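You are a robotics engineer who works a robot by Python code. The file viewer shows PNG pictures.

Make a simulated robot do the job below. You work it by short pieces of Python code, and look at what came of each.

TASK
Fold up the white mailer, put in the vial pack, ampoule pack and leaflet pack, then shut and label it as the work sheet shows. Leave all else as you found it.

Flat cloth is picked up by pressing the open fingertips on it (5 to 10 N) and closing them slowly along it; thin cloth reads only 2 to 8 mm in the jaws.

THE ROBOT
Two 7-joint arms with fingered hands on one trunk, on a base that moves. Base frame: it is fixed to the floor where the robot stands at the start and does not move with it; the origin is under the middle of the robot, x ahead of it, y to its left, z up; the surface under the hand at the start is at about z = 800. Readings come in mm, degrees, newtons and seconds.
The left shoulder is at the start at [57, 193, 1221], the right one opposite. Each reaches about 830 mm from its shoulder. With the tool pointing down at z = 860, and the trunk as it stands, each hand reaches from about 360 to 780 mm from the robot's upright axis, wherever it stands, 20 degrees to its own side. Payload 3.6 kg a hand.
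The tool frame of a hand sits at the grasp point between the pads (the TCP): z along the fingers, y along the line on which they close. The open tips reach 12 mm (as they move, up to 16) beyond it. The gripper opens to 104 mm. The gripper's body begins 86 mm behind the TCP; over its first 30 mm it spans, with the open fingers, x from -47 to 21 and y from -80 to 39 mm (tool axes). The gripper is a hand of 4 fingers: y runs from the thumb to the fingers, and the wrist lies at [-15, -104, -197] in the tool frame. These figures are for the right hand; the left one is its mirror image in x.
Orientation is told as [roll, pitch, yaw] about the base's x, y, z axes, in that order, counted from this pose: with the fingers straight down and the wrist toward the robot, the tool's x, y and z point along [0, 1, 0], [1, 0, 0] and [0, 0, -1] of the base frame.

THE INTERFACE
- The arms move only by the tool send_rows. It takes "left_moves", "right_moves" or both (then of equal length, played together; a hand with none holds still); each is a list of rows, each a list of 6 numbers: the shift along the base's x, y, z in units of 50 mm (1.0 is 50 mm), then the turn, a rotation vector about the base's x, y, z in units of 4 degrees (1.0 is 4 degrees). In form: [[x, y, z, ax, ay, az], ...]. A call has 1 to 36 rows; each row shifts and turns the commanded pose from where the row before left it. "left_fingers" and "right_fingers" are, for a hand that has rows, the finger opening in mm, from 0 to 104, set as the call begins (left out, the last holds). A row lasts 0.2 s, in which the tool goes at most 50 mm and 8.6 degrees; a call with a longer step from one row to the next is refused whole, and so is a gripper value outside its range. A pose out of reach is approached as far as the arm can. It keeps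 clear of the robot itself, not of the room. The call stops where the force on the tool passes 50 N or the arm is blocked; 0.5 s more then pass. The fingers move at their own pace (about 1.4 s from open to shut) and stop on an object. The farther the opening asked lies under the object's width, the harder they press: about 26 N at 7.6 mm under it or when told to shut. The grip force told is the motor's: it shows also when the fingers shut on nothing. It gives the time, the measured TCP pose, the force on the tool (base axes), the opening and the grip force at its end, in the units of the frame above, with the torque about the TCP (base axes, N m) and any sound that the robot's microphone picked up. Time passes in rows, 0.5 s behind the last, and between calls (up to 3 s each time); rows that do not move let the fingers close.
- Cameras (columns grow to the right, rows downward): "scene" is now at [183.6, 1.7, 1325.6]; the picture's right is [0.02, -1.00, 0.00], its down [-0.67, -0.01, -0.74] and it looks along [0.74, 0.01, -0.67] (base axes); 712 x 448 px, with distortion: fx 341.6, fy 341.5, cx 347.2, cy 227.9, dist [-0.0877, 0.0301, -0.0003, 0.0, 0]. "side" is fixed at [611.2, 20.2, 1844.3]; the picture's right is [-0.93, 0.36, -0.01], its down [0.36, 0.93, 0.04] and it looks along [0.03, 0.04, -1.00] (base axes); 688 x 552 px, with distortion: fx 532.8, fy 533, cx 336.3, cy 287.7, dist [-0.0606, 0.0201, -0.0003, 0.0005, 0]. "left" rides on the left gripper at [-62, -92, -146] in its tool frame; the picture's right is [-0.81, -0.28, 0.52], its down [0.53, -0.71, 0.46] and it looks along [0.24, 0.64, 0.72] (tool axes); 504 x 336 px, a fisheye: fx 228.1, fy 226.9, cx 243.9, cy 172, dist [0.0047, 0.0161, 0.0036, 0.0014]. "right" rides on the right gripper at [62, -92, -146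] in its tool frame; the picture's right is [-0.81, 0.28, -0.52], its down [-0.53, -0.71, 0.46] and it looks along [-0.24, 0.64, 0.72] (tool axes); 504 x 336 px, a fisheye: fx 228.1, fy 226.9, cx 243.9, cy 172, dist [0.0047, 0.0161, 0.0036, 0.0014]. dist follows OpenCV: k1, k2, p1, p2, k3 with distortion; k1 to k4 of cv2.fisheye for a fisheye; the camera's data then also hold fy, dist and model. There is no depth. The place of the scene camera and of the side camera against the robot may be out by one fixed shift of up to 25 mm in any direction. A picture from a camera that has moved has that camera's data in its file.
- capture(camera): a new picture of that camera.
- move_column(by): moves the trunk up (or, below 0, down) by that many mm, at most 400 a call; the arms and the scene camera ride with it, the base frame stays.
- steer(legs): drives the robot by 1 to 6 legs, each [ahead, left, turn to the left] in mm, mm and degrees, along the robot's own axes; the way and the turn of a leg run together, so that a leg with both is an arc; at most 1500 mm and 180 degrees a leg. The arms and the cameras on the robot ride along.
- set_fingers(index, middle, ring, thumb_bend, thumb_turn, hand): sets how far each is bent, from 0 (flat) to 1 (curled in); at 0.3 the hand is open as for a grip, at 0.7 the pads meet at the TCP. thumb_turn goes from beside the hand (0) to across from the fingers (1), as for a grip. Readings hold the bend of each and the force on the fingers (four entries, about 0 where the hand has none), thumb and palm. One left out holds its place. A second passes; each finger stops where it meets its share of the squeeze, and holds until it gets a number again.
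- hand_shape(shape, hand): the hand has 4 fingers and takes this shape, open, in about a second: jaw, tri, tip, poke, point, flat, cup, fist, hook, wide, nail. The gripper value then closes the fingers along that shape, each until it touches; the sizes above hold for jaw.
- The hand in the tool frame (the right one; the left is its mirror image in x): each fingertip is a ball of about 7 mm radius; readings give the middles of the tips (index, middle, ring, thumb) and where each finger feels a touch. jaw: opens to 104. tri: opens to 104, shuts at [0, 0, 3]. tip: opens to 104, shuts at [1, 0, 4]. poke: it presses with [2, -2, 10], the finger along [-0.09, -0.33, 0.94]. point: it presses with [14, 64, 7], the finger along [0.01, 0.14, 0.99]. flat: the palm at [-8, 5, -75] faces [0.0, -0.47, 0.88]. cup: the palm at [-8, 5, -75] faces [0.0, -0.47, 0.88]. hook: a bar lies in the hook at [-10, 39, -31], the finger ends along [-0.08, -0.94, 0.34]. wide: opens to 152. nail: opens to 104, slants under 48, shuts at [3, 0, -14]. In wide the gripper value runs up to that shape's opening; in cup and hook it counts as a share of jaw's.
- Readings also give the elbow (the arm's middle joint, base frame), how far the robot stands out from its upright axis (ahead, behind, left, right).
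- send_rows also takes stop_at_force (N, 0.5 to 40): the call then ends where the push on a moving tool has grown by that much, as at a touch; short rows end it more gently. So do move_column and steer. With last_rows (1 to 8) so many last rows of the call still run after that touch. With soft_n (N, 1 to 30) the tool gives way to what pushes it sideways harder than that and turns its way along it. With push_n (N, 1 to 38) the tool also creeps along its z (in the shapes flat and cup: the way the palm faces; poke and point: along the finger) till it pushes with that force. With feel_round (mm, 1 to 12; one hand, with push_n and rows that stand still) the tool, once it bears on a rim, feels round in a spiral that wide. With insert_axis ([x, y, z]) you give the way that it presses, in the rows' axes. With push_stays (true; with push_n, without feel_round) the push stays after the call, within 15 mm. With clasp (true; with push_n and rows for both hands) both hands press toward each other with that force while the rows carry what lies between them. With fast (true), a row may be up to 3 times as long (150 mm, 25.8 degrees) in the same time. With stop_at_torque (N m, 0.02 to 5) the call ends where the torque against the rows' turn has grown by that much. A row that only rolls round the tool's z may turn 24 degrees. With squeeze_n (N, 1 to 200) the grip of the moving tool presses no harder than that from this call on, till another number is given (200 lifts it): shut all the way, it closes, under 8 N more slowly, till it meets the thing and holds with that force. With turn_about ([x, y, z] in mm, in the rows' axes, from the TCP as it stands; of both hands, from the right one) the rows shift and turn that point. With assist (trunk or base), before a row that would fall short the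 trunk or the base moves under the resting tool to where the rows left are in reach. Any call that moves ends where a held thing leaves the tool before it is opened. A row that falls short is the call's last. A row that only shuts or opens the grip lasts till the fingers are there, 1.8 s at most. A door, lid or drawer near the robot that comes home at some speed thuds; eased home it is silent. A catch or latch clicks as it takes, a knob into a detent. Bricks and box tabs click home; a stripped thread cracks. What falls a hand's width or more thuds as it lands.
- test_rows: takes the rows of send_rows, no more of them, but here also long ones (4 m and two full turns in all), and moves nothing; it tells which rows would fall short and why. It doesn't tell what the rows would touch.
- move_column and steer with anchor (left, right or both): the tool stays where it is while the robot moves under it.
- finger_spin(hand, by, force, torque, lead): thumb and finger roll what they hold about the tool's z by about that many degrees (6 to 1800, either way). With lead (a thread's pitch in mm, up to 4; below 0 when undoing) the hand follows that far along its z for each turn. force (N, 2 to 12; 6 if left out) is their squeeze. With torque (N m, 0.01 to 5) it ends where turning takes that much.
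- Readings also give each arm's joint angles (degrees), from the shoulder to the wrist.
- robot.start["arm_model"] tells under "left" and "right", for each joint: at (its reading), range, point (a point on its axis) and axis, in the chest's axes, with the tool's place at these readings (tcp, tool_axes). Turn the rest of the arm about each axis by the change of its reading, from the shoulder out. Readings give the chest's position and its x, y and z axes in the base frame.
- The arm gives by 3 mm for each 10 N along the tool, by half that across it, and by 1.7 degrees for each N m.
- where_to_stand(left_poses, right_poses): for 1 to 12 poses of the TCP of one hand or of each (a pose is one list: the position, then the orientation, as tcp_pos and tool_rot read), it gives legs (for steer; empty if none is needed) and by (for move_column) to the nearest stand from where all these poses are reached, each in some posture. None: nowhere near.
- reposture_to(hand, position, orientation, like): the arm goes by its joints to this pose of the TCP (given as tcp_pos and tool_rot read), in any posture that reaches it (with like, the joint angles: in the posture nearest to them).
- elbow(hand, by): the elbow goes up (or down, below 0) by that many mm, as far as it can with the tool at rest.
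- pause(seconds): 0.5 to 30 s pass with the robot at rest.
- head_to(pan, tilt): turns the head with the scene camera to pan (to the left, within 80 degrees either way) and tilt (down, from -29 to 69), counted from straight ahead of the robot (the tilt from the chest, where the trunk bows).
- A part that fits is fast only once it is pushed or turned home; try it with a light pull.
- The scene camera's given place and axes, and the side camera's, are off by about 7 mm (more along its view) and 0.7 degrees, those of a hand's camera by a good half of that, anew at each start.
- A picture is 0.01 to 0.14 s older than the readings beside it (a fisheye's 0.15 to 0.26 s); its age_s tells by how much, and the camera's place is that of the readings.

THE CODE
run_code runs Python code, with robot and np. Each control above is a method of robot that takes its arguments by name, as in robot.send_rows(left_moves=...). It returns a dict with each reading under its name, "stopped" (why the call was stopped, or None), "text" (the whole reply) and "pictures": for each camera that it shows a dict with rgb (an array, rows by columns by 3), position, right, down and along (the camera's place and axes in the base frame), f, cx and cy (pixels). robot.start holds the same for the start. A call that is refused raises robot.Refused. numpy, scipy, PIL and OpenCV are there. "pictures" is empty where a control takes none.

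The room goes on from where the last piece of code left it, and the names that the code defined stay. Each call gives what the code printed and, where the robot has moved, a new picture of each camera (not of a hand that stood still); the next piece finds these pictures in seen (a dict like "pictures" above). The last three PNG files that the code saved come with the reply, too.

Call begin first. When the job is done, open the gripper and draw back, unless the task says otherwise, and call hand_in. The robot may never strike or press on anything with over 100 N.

Request:
begin()

```text
The code runs in /workdir/runs/start0.
clock: 0.0
left_tcp_pos: [470.5, 311.1, 946.5]
left_tool_rot: [-0.1, 0.0, -0.1]
left_contact_force: [-0.9, -0.4, -0.6]
left_torque: [-0.02, -0.02, 0.0]
left_gripper_width: 103.6
left_grip_force: 0.1
left_shape: jaw
left_bend: [0.3, 0.3, 0.3, 0.3, 0.97]
left_finger forces: [0.0, 0.0, 0.0, 0.1, 0.0, 0.1]
left_fingertips: [[-6.4, 57.7, 3.9], [11.1, 60.0, 4.2], [28.7, 60.1, -0.1], [-0.3, -58.3, 1.7]]
left_joint angles: [33.7, 39.3, 3.8, 121.4, 36.6, -90.8, 16.7]
left_elbow: [129.5, 391.3, 989.7]
right_tcp_pos: [412.5, -84.0, 951.4]
right_tool_rot: [0.0, -0.1, 0.0]
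right_contact_force: [-0.8, 0.5, -0.4]
right_torque: [0.03, 0.02, 0.04]
right_gripper_width: 103.5
right_grip_force: 0.1
right_shape: jaw
right_bend: [0.3, 0.3, 0.3, 0.3, 0.97]
right_finger forces: [0.0, 0.0, 0.0, 0.0, 0.0, 0.0]
right_fingertips: [[6.3, 58.1, 2.7], [-11.1, 58.9, 4.0], [-27.8, 58.7, -0.5], [0.1, -58.4, 1.8]]
right_joint angles: [39.1, 8.6, -27.3, 136.5, -2.6, -114.0, 27.4]
right_elbow: [169.7, -225.9, 931.3]
trunk travel left (down, up): [-450.0, 86.0]
robot x, y, heading: [-1.4, -1.1, 0.0]
stands out: [546.0, 260.0, 465.0, 294.0]
chest position: [38.9, -0.4, 1228.5]
chest axes: [[0.9193, 0.0, -0.3935], [0.0, 1.0, 0.0], [0.3935, 0.0, 0.9193]]
head pan, tilt: [0.9, 42.2]
at 0 s; pictures: scene, right, left, side
```

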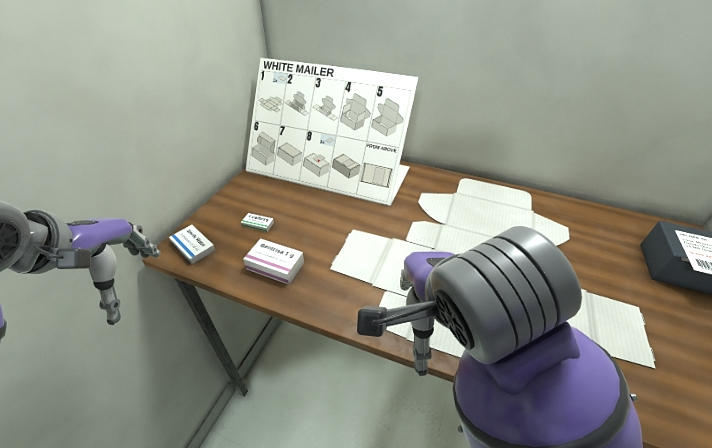

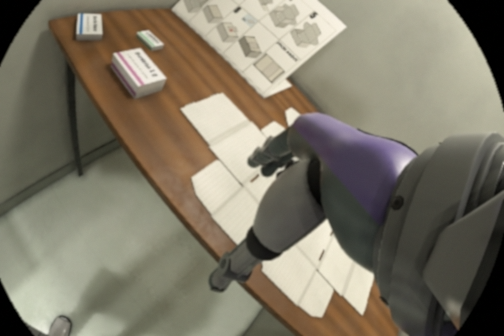

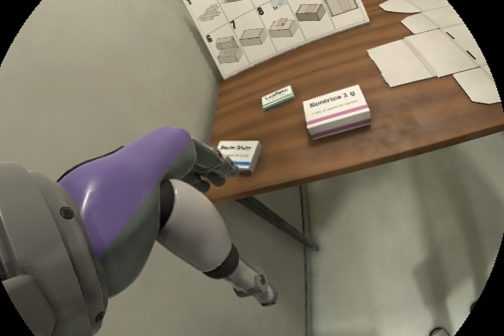

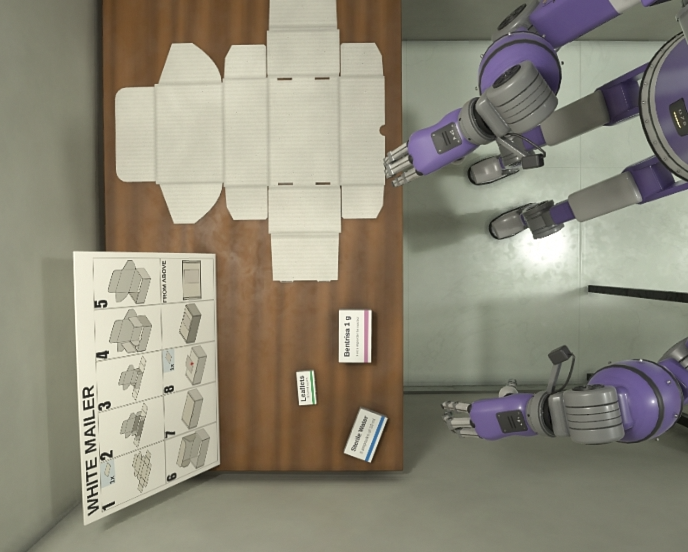

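```python
from PIL import Image
import cv2, os
print(robot.start.keys())
P=robot.start['pictures']
for k,v in P.items():
    print(k,{a:(b if a!='rgb' else b.shape) for a,b in v.items()})
def crop(p,box,s,name):
    im=Image.fromarray(p['rgb']).crop(box)
    im=im.resize((int(im.width*s),int(im.height*s)),Image.LANCZOS); im.save(name)
crop(P['scene'],(235,50,425,210),6,'a.png')
im=Image.fromarray(P['side']['rgb']).crop((65,245,230,530)).rotate(-90,expand=True); im=im.resize((im.width*5,im.height*5),Image.LANCZOS); im.save('b.png')
print(robot.start['arm_model'])
```

```text
dict_keys(['stopped', 'text', 'clock', 'left_tcp_pos', 'left_tool_rot', 'left_contact_force', 'left_torque', 'left_gripper_width', 'left_grip_force', 'left_shape', 'left_bend', 'left_finger forces', 'left_fingertips', 'left_joint angles', 'left_elbow', 'right_tcp_pos', 'right_tool_rot', 'right_contact_force', 'right_torque', 'right_gripper_width', 'right_grip_force', 'right_shape', 'right_bend', 'right_finger forces', 'right_fingertips', 'right_joint angles', 'right_elbow', 'trunk travel left (down, up)', 'robot x, y, heading', 'stands out', 'chest position', 'chest axes', 'head pan, tilt', 'pictures', 'arm_model'])
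scene {'position': array([ 183.6,    1.7, 1325.6]), 'right': array([ 0.0155, -0.9999,  0.    ]), 'down': array([-0.671 , -0.0104, -0.7414]), 'along': array([ 0.7413,  0.0115, -0.6711]), 'f': 341.6, 'cx': 347.2, 'cy': 227.9, 'fy': 341.5, 'dist': array([-0.0877,  0.0301, -0.0003,  0.    ,  0.    ]), 'model': 'radial', 'age_s': 0.033, 'rgb': (448, 712, 3)}
right {'position': array([ 319.1,  -21. , 1096.4]), 'right': array([ 0.2743, -0.8111,  0.5165]), 'down': array([-0.7146, -0.5314, -0.4549]), 'along': array([ 0.6435, -0.2443, -0.7254]), 'f': 228.1, 'cx': 243.9, 'cy': 172.0, 'fy': 226.9, 'dist': array([0.0047, 0.0161, 0.0036, 0.0014]), 'model': 'fisheye', 'age_s': 0.216, 'rgb': (336, 504, 3)}
left {'position': array([ 377.4,  249. , 1093.9]), 'right': array([-0.276 , -0.8112, -0.5155]), 'down': array([-0.7128,  0.5326, -0.4564]), 'along': array([ 0.6447,  0.2416, -0.7253]), 'f': 228.1, 'cx': 243.9, 'cy': 172.0, 'fy': 226.9, 'dist': array([0.0047, 0.0161, 0.0036, 0.0014]), 'model': 'fisheye', 'age_s': 0.244, 'rgb': (336, 504, 3)}
side {'position': array([ 611.2,   20.2, 1844.3]), 'right': array([-0.9319,  0.3626, -0.0112]), 'down': array([0.3619, 0.9312, 0.0427]), 'along': array([ 0.0259,  0.0358, -0.999 ]), 'f': 532.8, 'cx': 336.3, 'cy': 287.7, 'fy': 533.0, 'dist': array([-0.0606,  0.0201, -0.0003,  0.0005,  0.    ]), 'model': 'radial', 'age_s': 0.04, 'rgb': (552, 688, 3)}
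{'left': {'at': [33.7, 39.34, 3.82, 121.41, 36.58, -90.77, 16.65], 'range': [[-66.0, 170.0], [-23.0, 147.0], [-147.0, 147.0], [2.0, 144.0], [-164.0, 164.0], [-115.0, 115.0], [-172.0, 172.0]], 'point': [[20.0, 124.6, 0.0], [20.0, 192.6, 0.0], [60.2, 251.9, -60.2], [177.4, 391.9, -183.6], [243.2, 382.1, -113.5], [334.2, 326.0, 50.6], [381.9, 326.0, 23.2]], 'axis': [[0.0, -1.0, 0.0], [0.832, 0.0, 0.5548], [-0.4291, -0.6339, 0.6435], [0.4063, -0.7717, -0.4893], [-0.4649, 0.2864, -0.8377], [-0.1425, -0.9581, -0.2485], [-0.8675, 0.0, 0.4974]], 'slides': [False, False, False, False, False, False, False], 'tcp': [507.9, 311.0, -89.6], 'tool_axes': [[-0.0001, 1.0, -0.0001], [0.9193, 0.0001, 0.3935], [0.3935, 0.0, -0.9193]]}, 'right': {'at': [39.09, 8.55, -27.31, 136.53, -2.61, -113.97, 27.37], 'range': [[-66.0, 170.0], [-23.0, 147.0], [-147.0, 147.0], [2.0, 144.0], [-164.0, 164.0], [-115.0, 115.0], [-172.0, 172.0]], 'point': [[20.0, -124.6, 0.0], [20.0, -192.6, 0.0], [78.4, -206.5, -71.8], [235.9, -225.8, -224.7], [268.7, -180.5, -145.8], [278.7, -98.2, 31.6], [326.5, -98.2, 4.2]], 'axis': [[0.0, -1.0, 0.0], [-0.7762, 0.0, -0.6305], [0.6235, -0.1487, -0.7675], [0.2728, -0.8787, 0.3919], [0.0515, 0.4201, 0.906], [0.2287, -0.8881, 0.3987], [0.8674, 0.0, -0.4976]], 'slides': [False, False, False, False, False, False, False], 'tcp': [452.4, -83.2, -108.7], 'tool_axes': [[0.0001, 1.0, 0.0001], [0.9194, -0.0001, 0.3933], [0.3933, 0.0, -0.9194]]}}
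at 0 s; pictures: a.png, b.png
```

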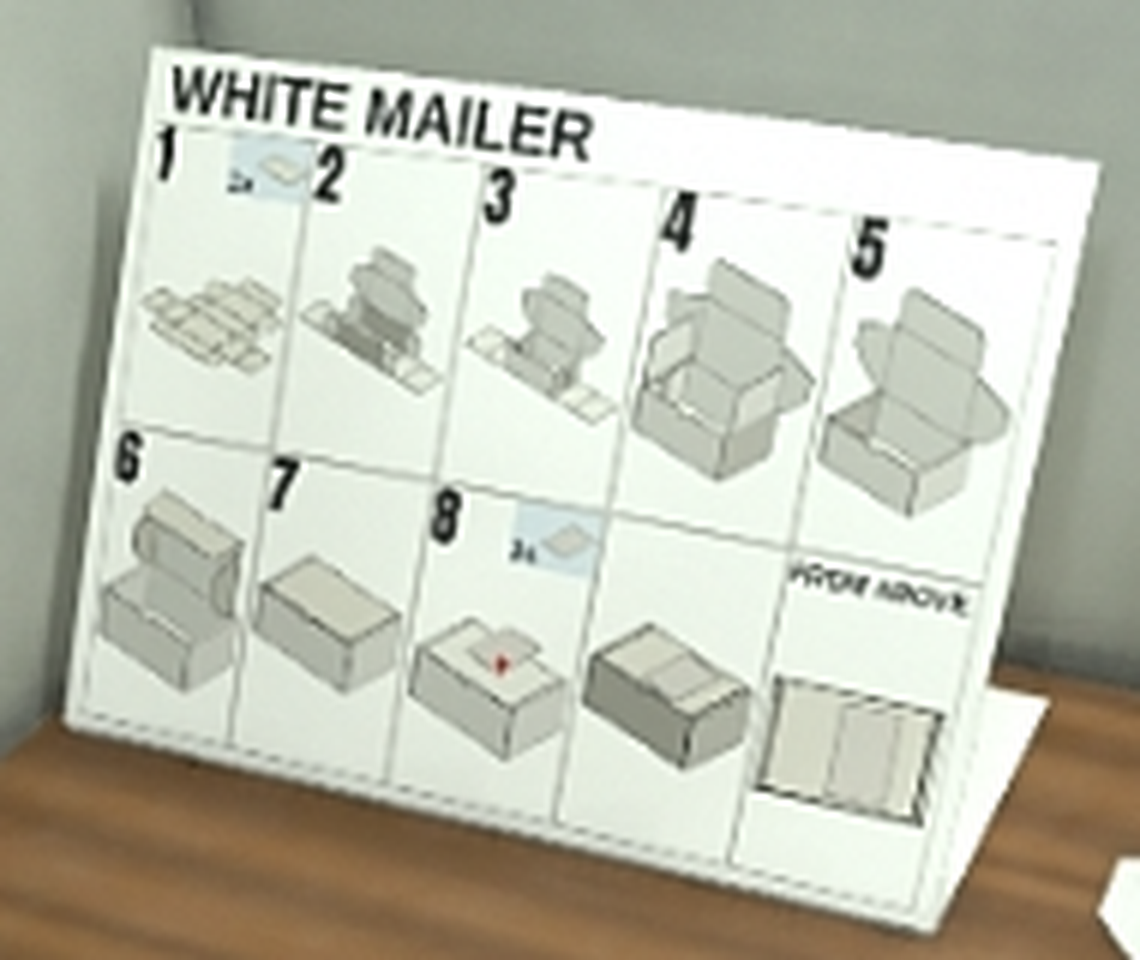

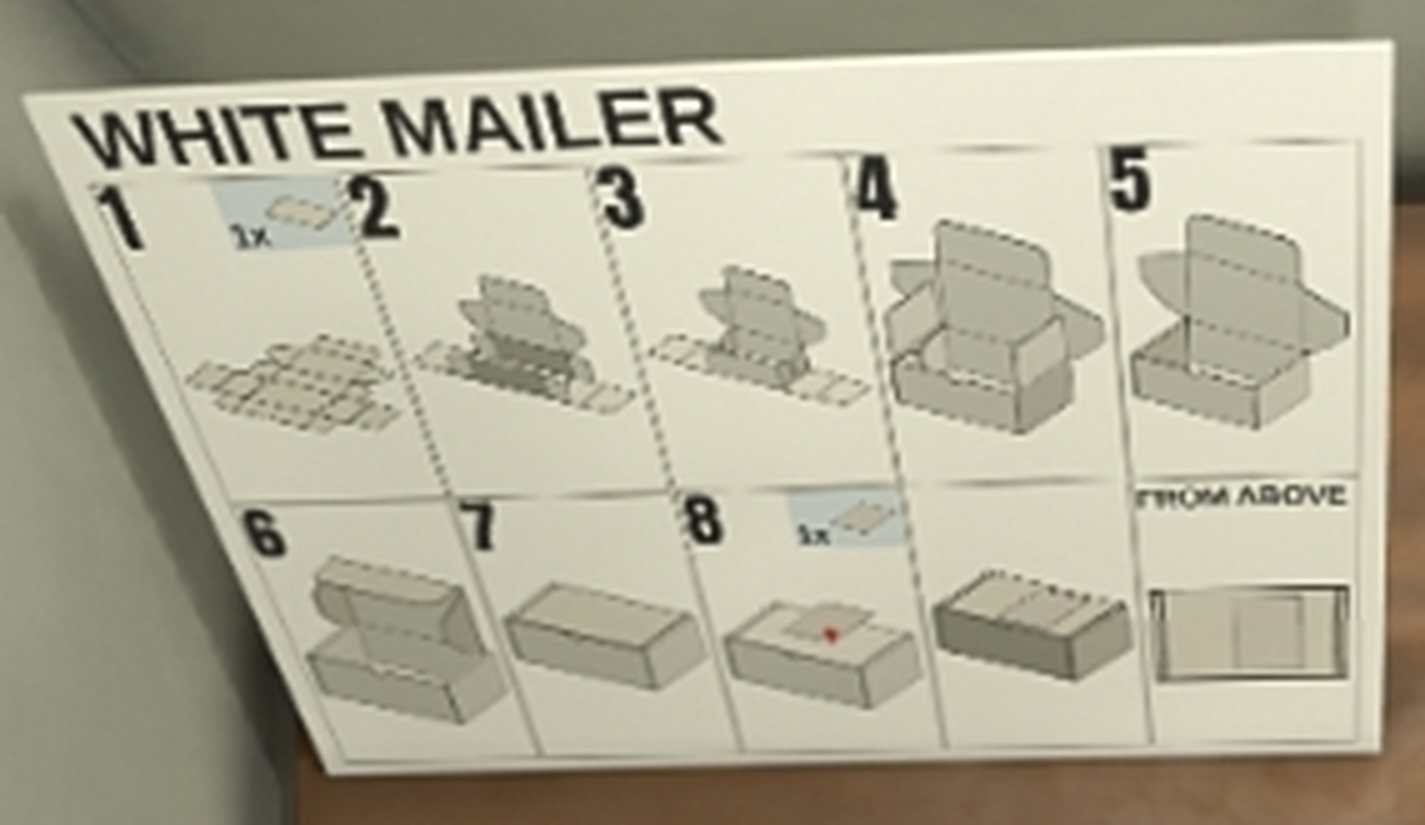

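```python
import time
from scipy.spatial.transform import Rotation as Rot
np.set_printoptions(precision=1,suppress=True)
def K(p): return np.array([[p['f'],0,p['cx']],[0,p['fy'],p['cy']],[0,0,1.]])
def Rc(p): return np.array([p['right'],p['down'],p['along']],float)
def ray(p,uv):
    uv=np.array(uv,float).reshape(-1,1,2)
    if p['model']=='fisheye': n=cv2.fisheye.undistortPoints(uv,K(p),np.array(p['dist'],float))
    else: n=cv2.undistortPointsIter(uv,K(p),np.array(p['dist'],float),None,None,(3,50,1e-9))
    n=n.reshape(-1,2); d=np.c_[n,np.ones(len(n))]@Rc(p)
    return d/np.linalg.norm(d,axis=1)[:,None]
def bp(p,uv,z):
    d=ray(p,uv); o=np.array(p['position'],float)
    return o+d*((z-o[2])/d[:,2])[:,None]
def proj(p,X):
    X=np.array(X,float).reshape(-1,3); c=(X-p['position'])@Rc(p).T
    if p['model']=='fisheye':
        r=np.hypot(c[:,0],c[:,1]); th=np.arctan2(r,c[:,2]); k=p['dist']
        td=th*(1+k[0]*th**2+k[1]*th**4+k[2]*th**6+k[3]*th**8)
        return np.c_[p['f']*td*c[:,0]/r+p['cx'],p['fy']*td*c[:,1]/r+p['cy']]
    u,_=cv2.projectPoints(c,np.zeros(3),np.zeros(3),K(p),np.array(p['dist'],float)); return u.reshape(-1,2)
r=robot.head_to(pan=-35,tilt=42)
print(r['text'])
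```

```text
clock: 1.4
left_tcp_pos: [470.5, 311.1, 946.5]
left_tool_rot: [-0.1, 0.0, -0.1]
left_contact_force: [-0.6, -0.6, -0.5]
left_torque: [0.02, 0.01, -0.02]
left_gripper_width: 103.6
left_grip_force: 0.0
left_shape: jaw
left_bend: [0.3, 0.3, 0.3, 0.3, 0.97]
left_finger forces: [0.0, 0.0, 0.1, 0.0, 0.1, 0.0]
left_fingertips: [[-6.4, 57.7, 3.9], [11.1, 60.0, 4.2], [28.7, 60.1, -0.1], [-0.3, -58.3, 1.7]]
left_joint angles: [33.7, 39.3, 3.8, 121.4, 36.6, -90.8, 16.7]
left_elbow: [129.5, 391.3, 989.7]
right_tcp_pos: [412.5, -84.0, 951.4]
right_tool_rot: [0.0, -0.1, 0.0]
right_contact_force: [-0.4, 0.1, -0.5]
right_torque: [0.01, -0.02, 0.01]
right_gripper_width: 103.5
right_grip_force: 0.1
right_shape: jaw
right_bend: [0.3, 0.3, 0.3, 0.3, 0.97]
right_finger forces: [0.0, 0.0, 0.0, 0.1, 0.0, 0.0]
right_fingertips: [[6.3, 58.1, 2.7], [-11.1, 58.9, 4.0], [-27.8, 58.7, -0.5], [0.1, -58.4, 1.8]]
right_joint angles: [39.1, 8.6, -27.3, 136.5, -2.6, -114.0, 27.4]
right_elbow: [169.7, -225.9, 931.3]
trunk travel left (down, up): [-450.0, 86.0]
robot x, y, heading: [-1.4, -1.1, 0.0]
stands out: [546.0, 260.0, 465.0, 294.0]
chest position: [38.9, -0.4, 1228.5]
chest axes: [[0.9193, 0.0, -0.3935], [0.0, 1.0, 0.0], [0.3935, 0.0, 0.9193]]
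head pan, tilt: [-35.0, 41.9]
at 1 s; pictures: scene, side
```

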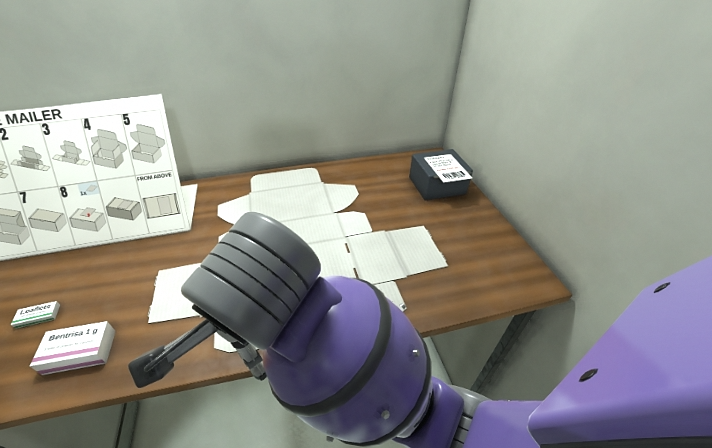

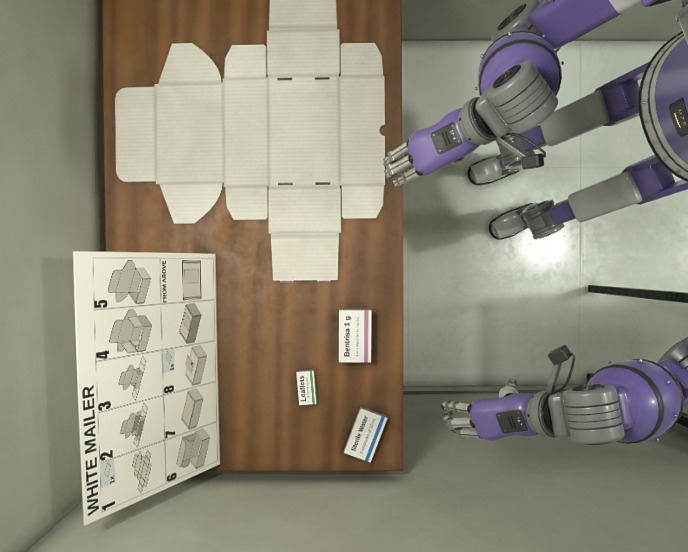

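```python
S0=seen['side']; SC1=seen['scene']
def crop(p,box,s,name,grid=0):
    im=Image.fromarray(p['rgb']).crop(box)
    im=im.resize((int(im.width*s),int(im.height*s)),Image.BICUBIC)
    if grid:
        a=np.array(im)
        for x in range((box[0]//grid+1)*grid,box[2],grid):
            X=int((x-box[0]+.5)*s); cv2.line(a,(X,0),(X,8),(255,0,0),1); cv2.putText(a,str(x),(X-12,22),0,0.4,(255,0,0),1)
        for y in range((box[1]//grid+1)*grid,box[3],grid):
            Y=int((y-box[1]+.5)*s); cv2.line(a,(0,Y),(8,Y),(255,0,0),1); cv2.putText(a,str(y),(10,Y+4),0,0.4,(255,0,0),1)
        im=Image.fromarray(a)
    im.save(name)
crop(S0,(100,0,410,300),4,'a.png',20)
crop(SC1,(380,130,500,220),8,'b.png',10)
print(bp(S0,[(403,50),(403,470),(104,10),(106,240)],800))
print(bp(SC1,[(571,296),(445,150),(0,424),(420,332)],800))
```

```text
[[ 349.6 -326.5  800. ]
 [ 646.3  446.7  800. ]
 [ 867.4 -620.4  800. ]
 [1030.6 -196.5  800. ]]
[[ 232.4 -640.6  800. ]
 [ 768.2 -858.6  800. ]
 [ 583.1  264.6  800. ]
 [ 350.1 -346.2  800. ]]
at 1 s; pictures: a.png, b.png
```

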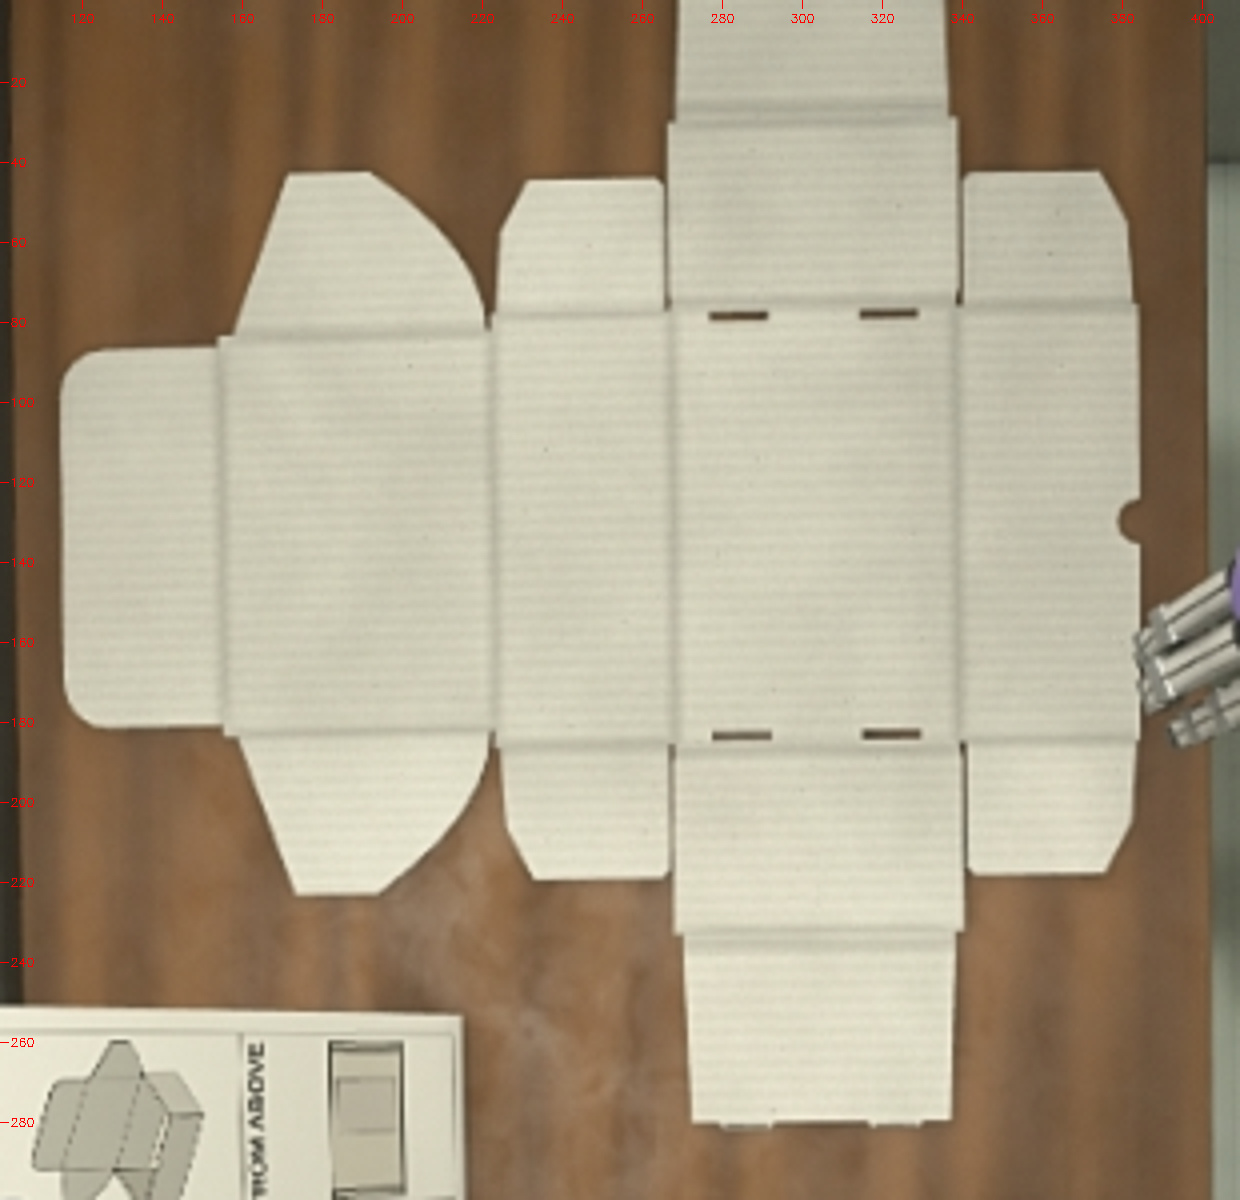

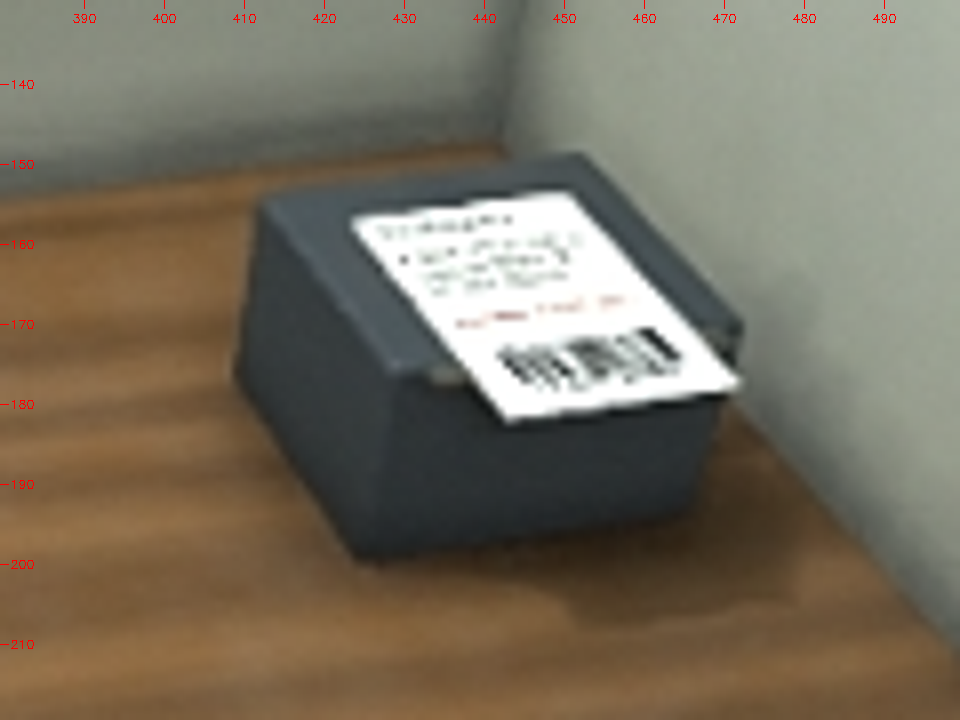

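```python
def px(c,box=(100,0),s=4): return [(x/s+box[0]-.5,y/s+box[1]-.5) for x,y in c]
pts={'baseFR':(960,304),'baseBR':(671,307),'baseBL':(675,747),'baseFL':(963,744),
'frontR':(1138,304),'frontL':(1140,740),'notch':(1118,521),'earFR1':(966,172),'earFR2':(1100,171),'earFR3':(1128,220),'earFL1':(970,875),'earFL2':(1105,872),'earFL3':(1132,822),
'backR':(492,315),'backL':(496,746),'earBR1':(663,179),'earBR2':(527,181),'earBL1':(669,878),'earBL2':(533,880),
'lidR':(218,338),'lidL':(224,735),'lidR0':(490,330),'lidL0':(492,731),'tuckR':(60,390),'tuckL':(64,685),'tuckR2':(218,347),'tuckL2':(224,727),
'dustR1':(288,173),'dustR2':(370,172),'dustL1':(296,895),'dustL2':(378,894),'dustL0':(239,737),
'sideL1':(675,933),'sideL2':(964,930),'sideL3':(684,945),'inL1':(693,1123),'inL2':(951,1119),'tabL':(745,1130),'sideR1':(668,123),'sideR2':(958,118),
'slot1':(709,316),'slot2':(768,316),'slot3':(860,313),'slot4':(918,313),'slot5':(712,736),'slot6':(772,736),'slot7':(862,734),'slot8':(921,734)}
W={k:bp(S0,px([v]),802)[0] for k,v in pts.items()}
d=(W['tuckR']+W['tuckL'])/2-(W['frontR']+W['frontL'])/2; print(np.degrees(np.arctan2(d[1],d[0])))
d=(W['baseFL']+W['baseBL'])/2-(W['baseFR']+W['baseBR'])/2; print(np.degrees(np.arctan2(d[1],d[0]))-90)
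C0=(W['baseFL']+W['baseBL']+W['baseFR']+W['baseBR'])/4; print(C0)
th=np.radians(-21.6); Rz=np.array([[np.cos(th),-np.sin(th),0],[np.sin(th),np.cos(th),0],[0,0,1]])
for k,v in W.items(): print(k,((v-C0)@Rz)[:2])
for nm,uv in dict(edge1=(401,50),edge2=(403,470),back=(104,10),back2=(106,240),sheet1=(216,254),sheet2=(219,465),sheet3=(104,252)).items(): print(nm,((bp(S0,[uv],800)[0]-C0)@Rz))
for nm,uv in dict(corner=(571,296),c2=(445,150),disp1=(424.5,199.5),disp2=(466,193),disp3=(409,176)).items(): print(nm,((bp(SC1,[uv],800)[0]-C0)@Rz))
crop(S0,(280,295,400,480),6,'a.png',10)
```

```text
-20.908537290201792
-20.82386813648158
[ 586.6 -250.   802. ]
baseFR [ -68.9 -107.5]
baseBR [  71.8 -106.2]
baseBL [ 68.8 107.7]
baseFL [-71.7 105.9]
frontR [-155.3 -107.8]
frontL [-157.7  103.5]
notch [-146.3   -2.5]
earFR1 [ -71.4 -171.7]
earFR2 [-136.5 -172.4]
earFR3 [-150.2 -148.6]
earFL1 [-75.5 169.4]
earFL2 [-141.2  167.6]
earFL3 [-154.2  143.3]
backR [ 159.5 -102.8]
backL [156.7 107.3]
earBR1 [  76.1 -168.6]
earBR2 [ 142.8 -168.1]
earBL1 [ 71.6 171.5]
earBL2 [138.4 172.6]
lidR [295.2 -92.8]
lidL [291.8 101.7]
lidR0 [160.5 -95.4]
lidL0 [158.7 100. ]
tuckR [374.4 -68.2]
tuckL [372.3  76.8]
tuckR2 [295.2 -88.4]
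tuckL2 [291.8  97.7]
dustR1 [ 260.9 -173.3]
dustR2 [ 220.2 -173.3]
dustL1 [256.  180.1]
dustL2 [215.2 179.6]
dustL0 [284.3 102.7]
sideL1 [ 68.6 198.3]
sideL2 [-72.7 196.2]
sideL3 [ 64.1 204.1]
inL1 [ 59.6 291.1]
inL2 [-66.9 288.4]
tabL [ 34.  294.4]
sideR1 [  73.9 -196. ]
sideR2 [ -67.4 -198. ]
slot1 [  53.2 -101.7]
slot2 [  24.4 -101.6]
slot3 [ -20.3 -103.1]
slot4 [ -48.5 -103.1]
slot5 [ 50.7 102.4]
slot6 [ 21.4 102.3]
slot7 [-22.5 101.2]
slot8 [-51.2 101.1]
edge1 [-188.2 -158.4   -2. ]
edge2 [-200.9  669.8   -2. ]
back [ 397.5 -241.1   -2. ]
back2 [393.2 213.2  -2. ]
sheet1 [172.1 240.2  -2. ]
sheet2 [169.2 664.1  -2. ]
sheet3 [397.5 237.   -2. ]
corner [-185.5 -493.5   -2. ]
c2 [ 392.9 -499.    -2. ]
disp1 [ 168.  -333.2   -2. ]
disp2 [ 169.5 -452.3   -2. ]
disp3 [ 279.  -333.9   -2. ]
at 1 s; pictures: a.png
```

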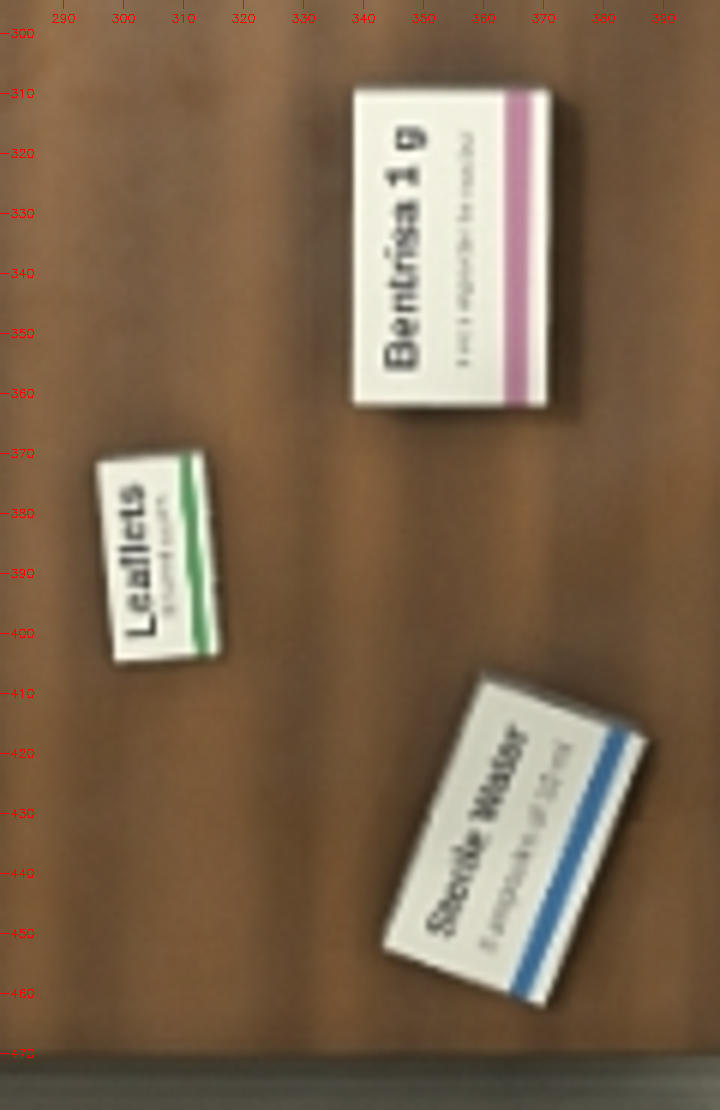

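```python
th=np.radians(-20.9); Rz=np.array([[np.cos(th),-np.sin(th),0],[np.sin(th),np.cos(th),0],[0,0,1]])
O=np.array([586.6,-250.,800.])
def T(p): return (np.array(p,float)-O)@Rz      # base -> table frame
def B(p): return np.array(p,float)@Rz.T+O
r=robot.steer(legs=[[0,0,-20.9],[70,-20,0]])
print(r['text'])
r=robot.head_to(pan=0,tilt=48)
print(T([*r['robot x, y, heading'][:2],800]),T(r['left_tcp_pos']),T(r['right_tcp_pos']))
```

```text
clock: 3.9
left_tcp_pos: [608.9, 79.1, 946.9]
left_tool_rot: [-0.1, -0.1, -21.0]
left_contact_force: [0.4, 0.0, -0.8]
left_torque: [-0.03, 0.01, 0.0]
left_gripper_width: 103.6
left_grip_force: 0.2
left_shape: jaw
left_bend: [0.3, 0.3, 0.3, 0.3, 0.97]
left_finger forces: [0.0, 0.0, 0.0, 0.0, 0.0, 0.0]
left_fingertips: [[-6.4, 57.7, 3.9], [11.1, 60.0, 4.2], [28.7, 60.1, -0.1], [-0.3, -58.3, 1.7]]
left_joint angles: [33.7, 39.3, 3.8, 121.4, 36.6, -90.8, 16.7]
left_elbow: [317.6, 277.5, 988.9]
right_tcp_pos: [413.2, -267.7, 950.4]
right_tool_rot: [0.0, 0.0, -21.0]
right_contact_force: [-0.8, 0.6, 0.1]
right_torque: [-0.02, 0.03, 0.01]
right_gripper_width: 103.6
right_grip_force: 0.0
right_shape: jaw
right_bend: [0.3, 0.3, 0.3, 0.3, 0.97]
right_finger forces: [0.0, 0.0, 0.0, 0.0, 0.0, 0.0]
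right_fingertips: [[6.3, 58.1, 2.7], [-11.1, 58.9, 4.0], [-27.8, 58.7, -0.5], [0.1, -58.4, 1.8]]
right_joint angles: [39.1, 8.5, -27.3, 136.5, -2.6, -114.0, 27.4]
right_elbow: [132.2, -312.3, 930.1]
trunk travel left (down, up): [-450.0, 86.0]
robot x, y, heading: [58.9, -44.4, -21.1]
stands out: [547.0, 260.0, 465.0, 295.0]
chest position: [94.1, -57.4, 1228.7]
chest axes: [[0.8581, -0.3291, -0.3941], [0.3581, 0.9337, 0.0002], [0.3679, -0.1413, 0.9191]]
head pan, tilt: [-35.0, 41.9]
[-566.1    3.7    0. ] [-96.9 315.5 147.2] [-156.1  -78.3  150.7]
at 5 s; pictures: scene, right, left, side
```

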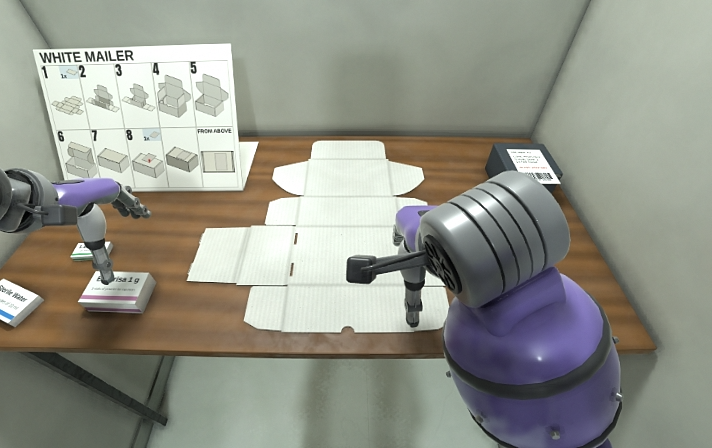

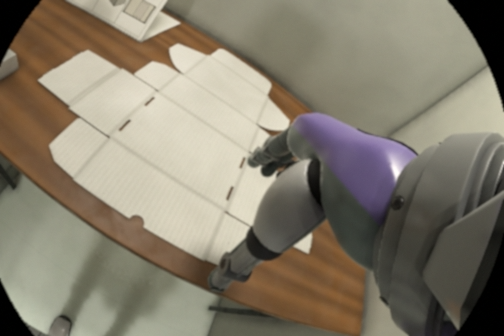

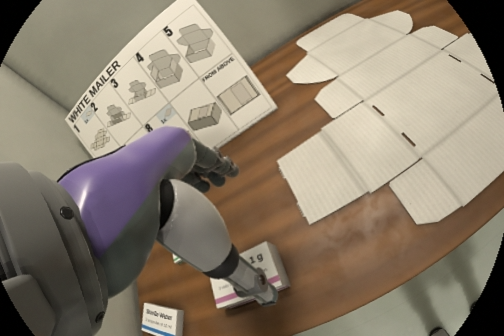

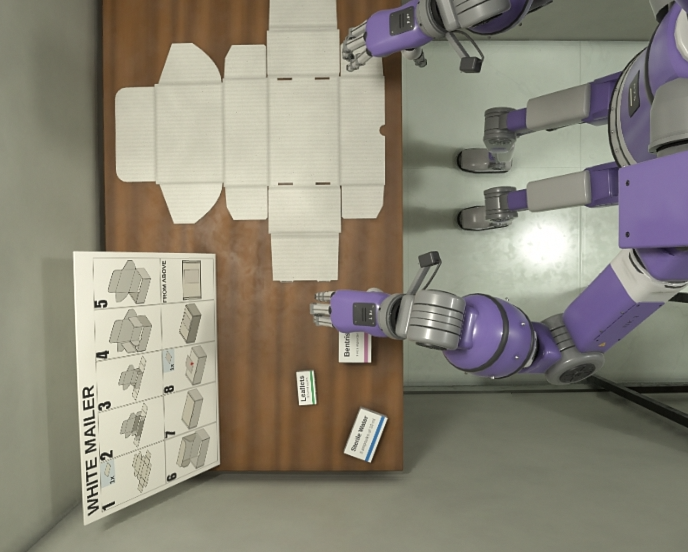

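```python
R0=np.array([[0,1,0],[1,0,0],[0,0,-1.]]).T
L=dict(r)
def upd(r):
    global L
    L={**L,**{k:v for k,v in r.items() if k!='pictures'}}
    return r
def rpy2R(a): return Rot.from_euler('xyz',a,degrees=True).as_matrix()@R0
def R2rpy(R): return Rot.from_matrix(R@R0.T).as_euler('xyz',degrees=True)
def pose(h):  # table frame
    return T(L[h+'_tcp_pos']), Rz.T@rpy2R(L[h+'_tool_rot'])
def RT(roll=0,pitch=0,yaw=0): return rpy2R([roll,pitch,yaw])
def tips(h):
    p,R=pose(h); return p+np.array(L[h+'_fingertips'])@R.T
def st(hs=('left','right')):
    if isinstance(hs,str): hs=[hs]
    for h in hs:
        p,R=pose(h)
        print(h,'p',p,'rpy',R2rpy(R),'F',np.array(L[h+'_contact_force'])@Rz,'w',L[h+'_gripper_width'],'ff',L[h+'_finger forces'],'j',np.round(L[h+'_joint angles']).astype(int).tolist())
    if L.get('stopped'): print('STOPPED',L['stopped'])
def seg(p0,Ra,p1,Rb,n):
    dp=Rz@(np.array(p1,float)-p0)/n/50
    rv=Rz@Rot.from_matrix(Rb@Ra.T).as_rotvec(degrees=True)/n/4
    return [list(map(float,[*dp,*rv]))]*n
def nsteps(p0,Ra,p1,Rb,mm,deg):
    return max(1,int(np.ceil(max(np.linalg.norm(np.array(p1)-p0)/mm,np.degrees(Rot.from_matrix(Rb@Ra.T).magnitude())/deg)-1e-6)))
def rows_for(h,way,mm=25,deg=6,start=None):
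    p,R=start or pose(h); out=[]
    for w in way:
        q,Q=w; q=p if q is None else np.array(q,float); Q=R if Q is None else Q
        out+=seg(p,R,q,Q,nsteps(p,R,q,Q,mm,deg)); p,R=q,Q
    return out
def notes(r):
    import re
    for l in r['text'].split('\n'):
        k=l.split(':')[0]
        if (k not in r and not l.startswith('at ')) or 'sound' in k or 'heard' in k: print('  >>',l)
def go(h,way,mm=25,deg=6,f=None,quiet=False,**kw):
    rows=rows_for(h,way,mm,deg)
    for i in range(0,len(rows),36):
        a={h+'_moves':rows[i:i+36]}
        if f is not None: a[h+'_fingers']=f
        r=upd(robot.send_rows(**a,**kw)); notes(r)
        if r['stopped']: break
    if not quiet: st(h)
    return r
def test(h,way,mm=50,deg=8):
    rows=rows_for(h,way,1000,170)
    r=robot.test_rows(**{h+'_moves':rows}); print(r['text'])
SC2=seen['scene']
crop(SC2,(25,35,265,200),5,'a.png')
crop(SC2,(180,130,460,340),4,'b.png')
crop(seen['left'],(260,0,504,240),4,'c.png')
```

```text
at 5 s; pictures: a.png, b.png, c.png
```

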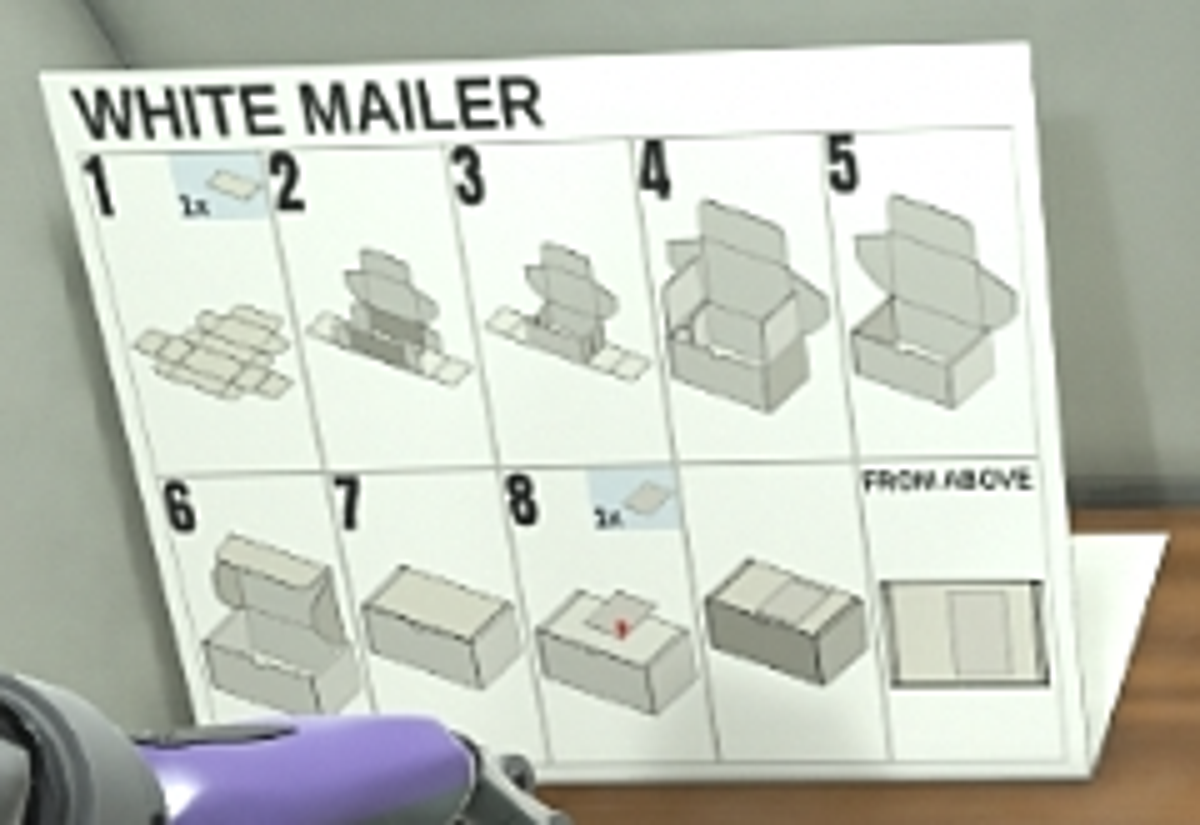

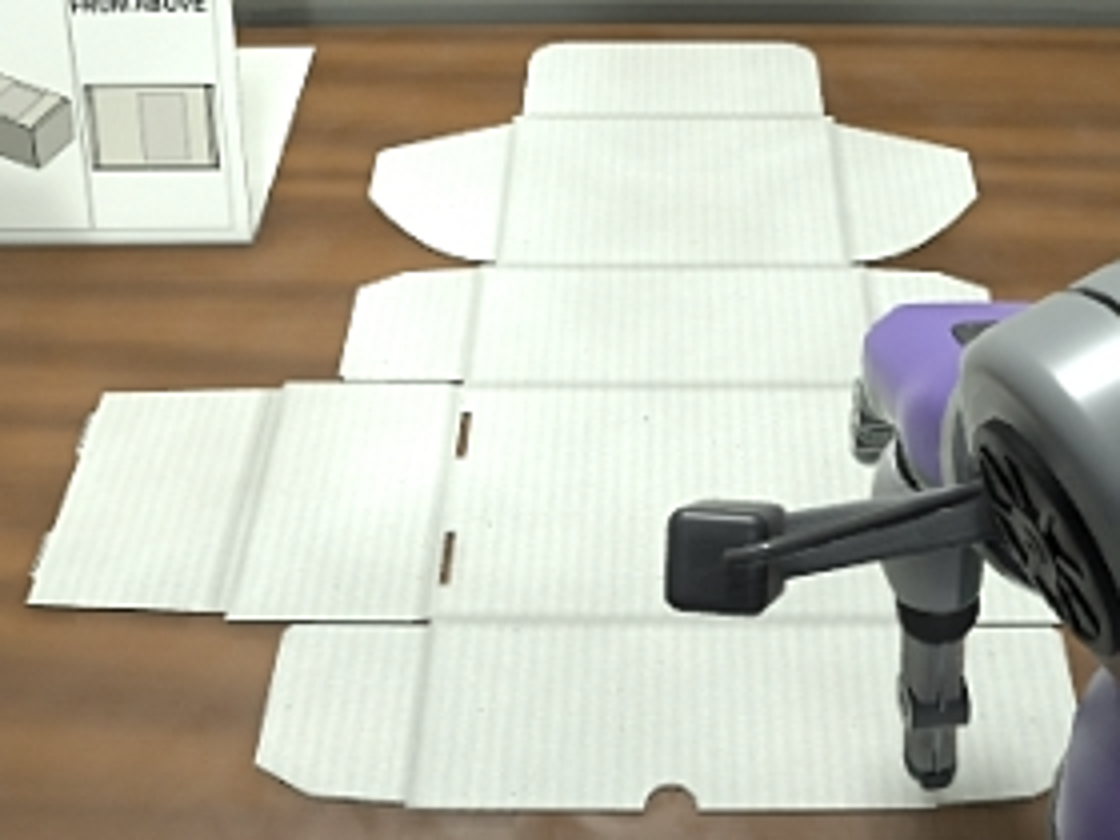

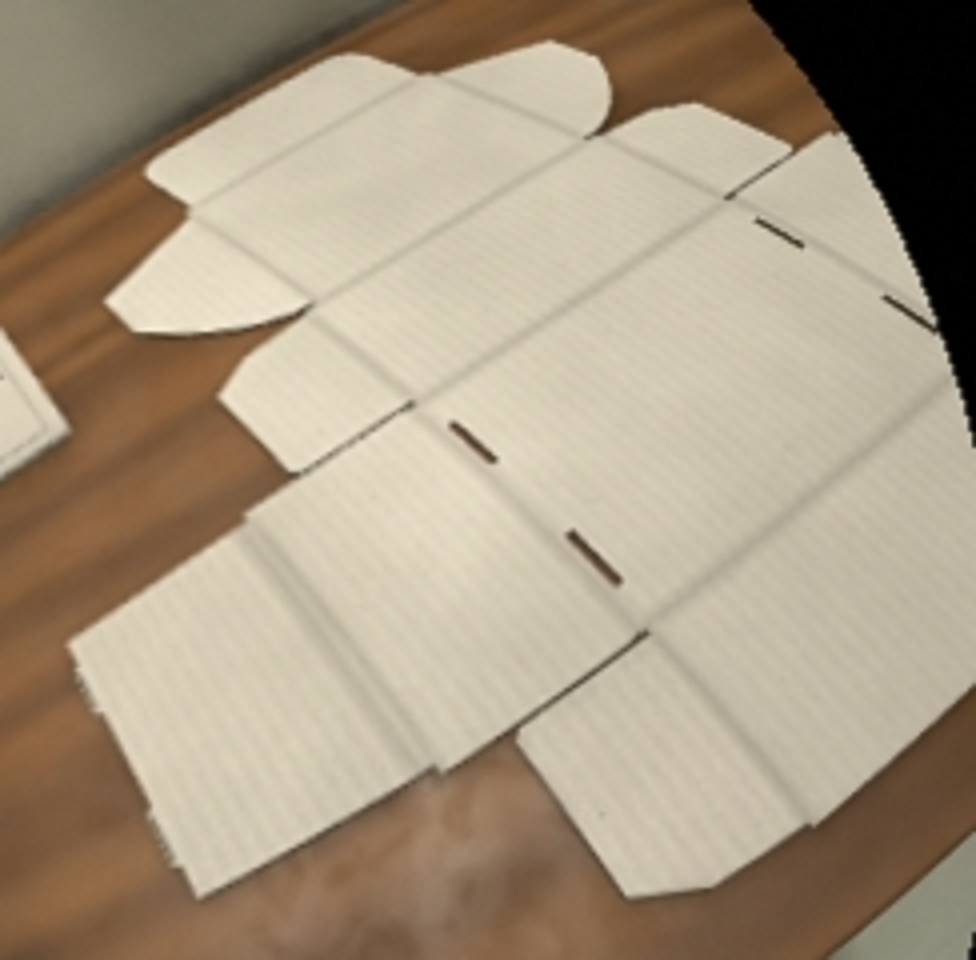

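```python
for yaw in (45,70,90):
    test('right',[([-100,-40,180],RT(yaw=yaw))])
print(robot.where_to_stand(right_poses=[[*B([-100,-40,180]),0,0,69]])['text'])
```

```text
every row is in reach
right fingertips at the last pose, as now bent (base frame): [[529.0, -223.0, 977.0], [537.0, -238.0, 976.0], [544.0, -254.0, 980.0], [425.0, -276.0, 978.0]]
every row is in reach
right fingertips at the last pose, as now bent (base frame): [[512.0, -205.0, 977.0], [525.0, -215.0, 976.0], [538.0, -226.0, 980.0], [440.0, -297.0, 978.0]]
every row is in reach
right fingertips at the last pose, as now bent (base frame): [[494.0, -196.0, 977.0], [510.0, -201.0, 976.0], [526.0, -207.0, 980.0], [457.0, -307.0, 978.0]]
legs: []
by: 0.0
at 5 s; pictures: scene, side
```

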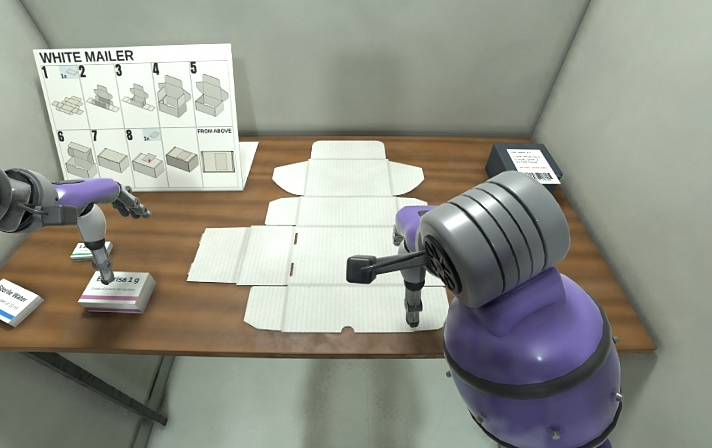

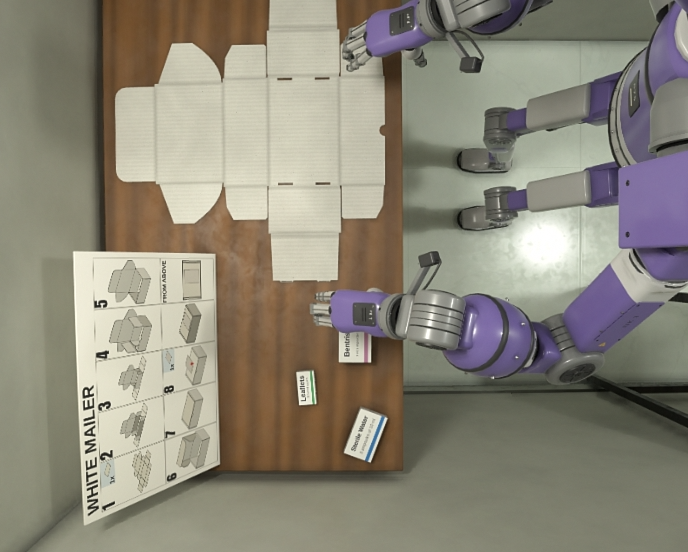

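```python
def Rzy(z,y):
    z=np.array(z,float); z/=np.linalg.norm(z); y=np.array(y,float); y-=z*(y@z); y/=np.linalg.norm(y); return np.c_[np.cross(y,z),y,z]
Q=Rzy([.5,.85,0],[.85,-.5,0])
test('right',[([-120,-60,220],None),([-100,0,280],Q)])
r=go('right',[([-120,-60,220],None),([-100,0,280],Q)])
```

```text
every row is in reach
right fingertips at the last pose, as now bent (base frame): [[531.0, -258.0, 1086.0], [533.0, -258.0, 1069.0], [530.0, -261.0, 1052.0], [458.0, -168.0, 1080.0]]
right p [-100.6   -0.6  281.3] rpy [ 89.8   0.1 -30.4] F [-0.1  0.5  0. ] w 103.6 ff [0.0, 0.0, 0.0, 0.1, 0.0, 0.0] j [30, 28, -36, 136, -19, -43, 132]
at 11 s; pictures: scene, right, side
```

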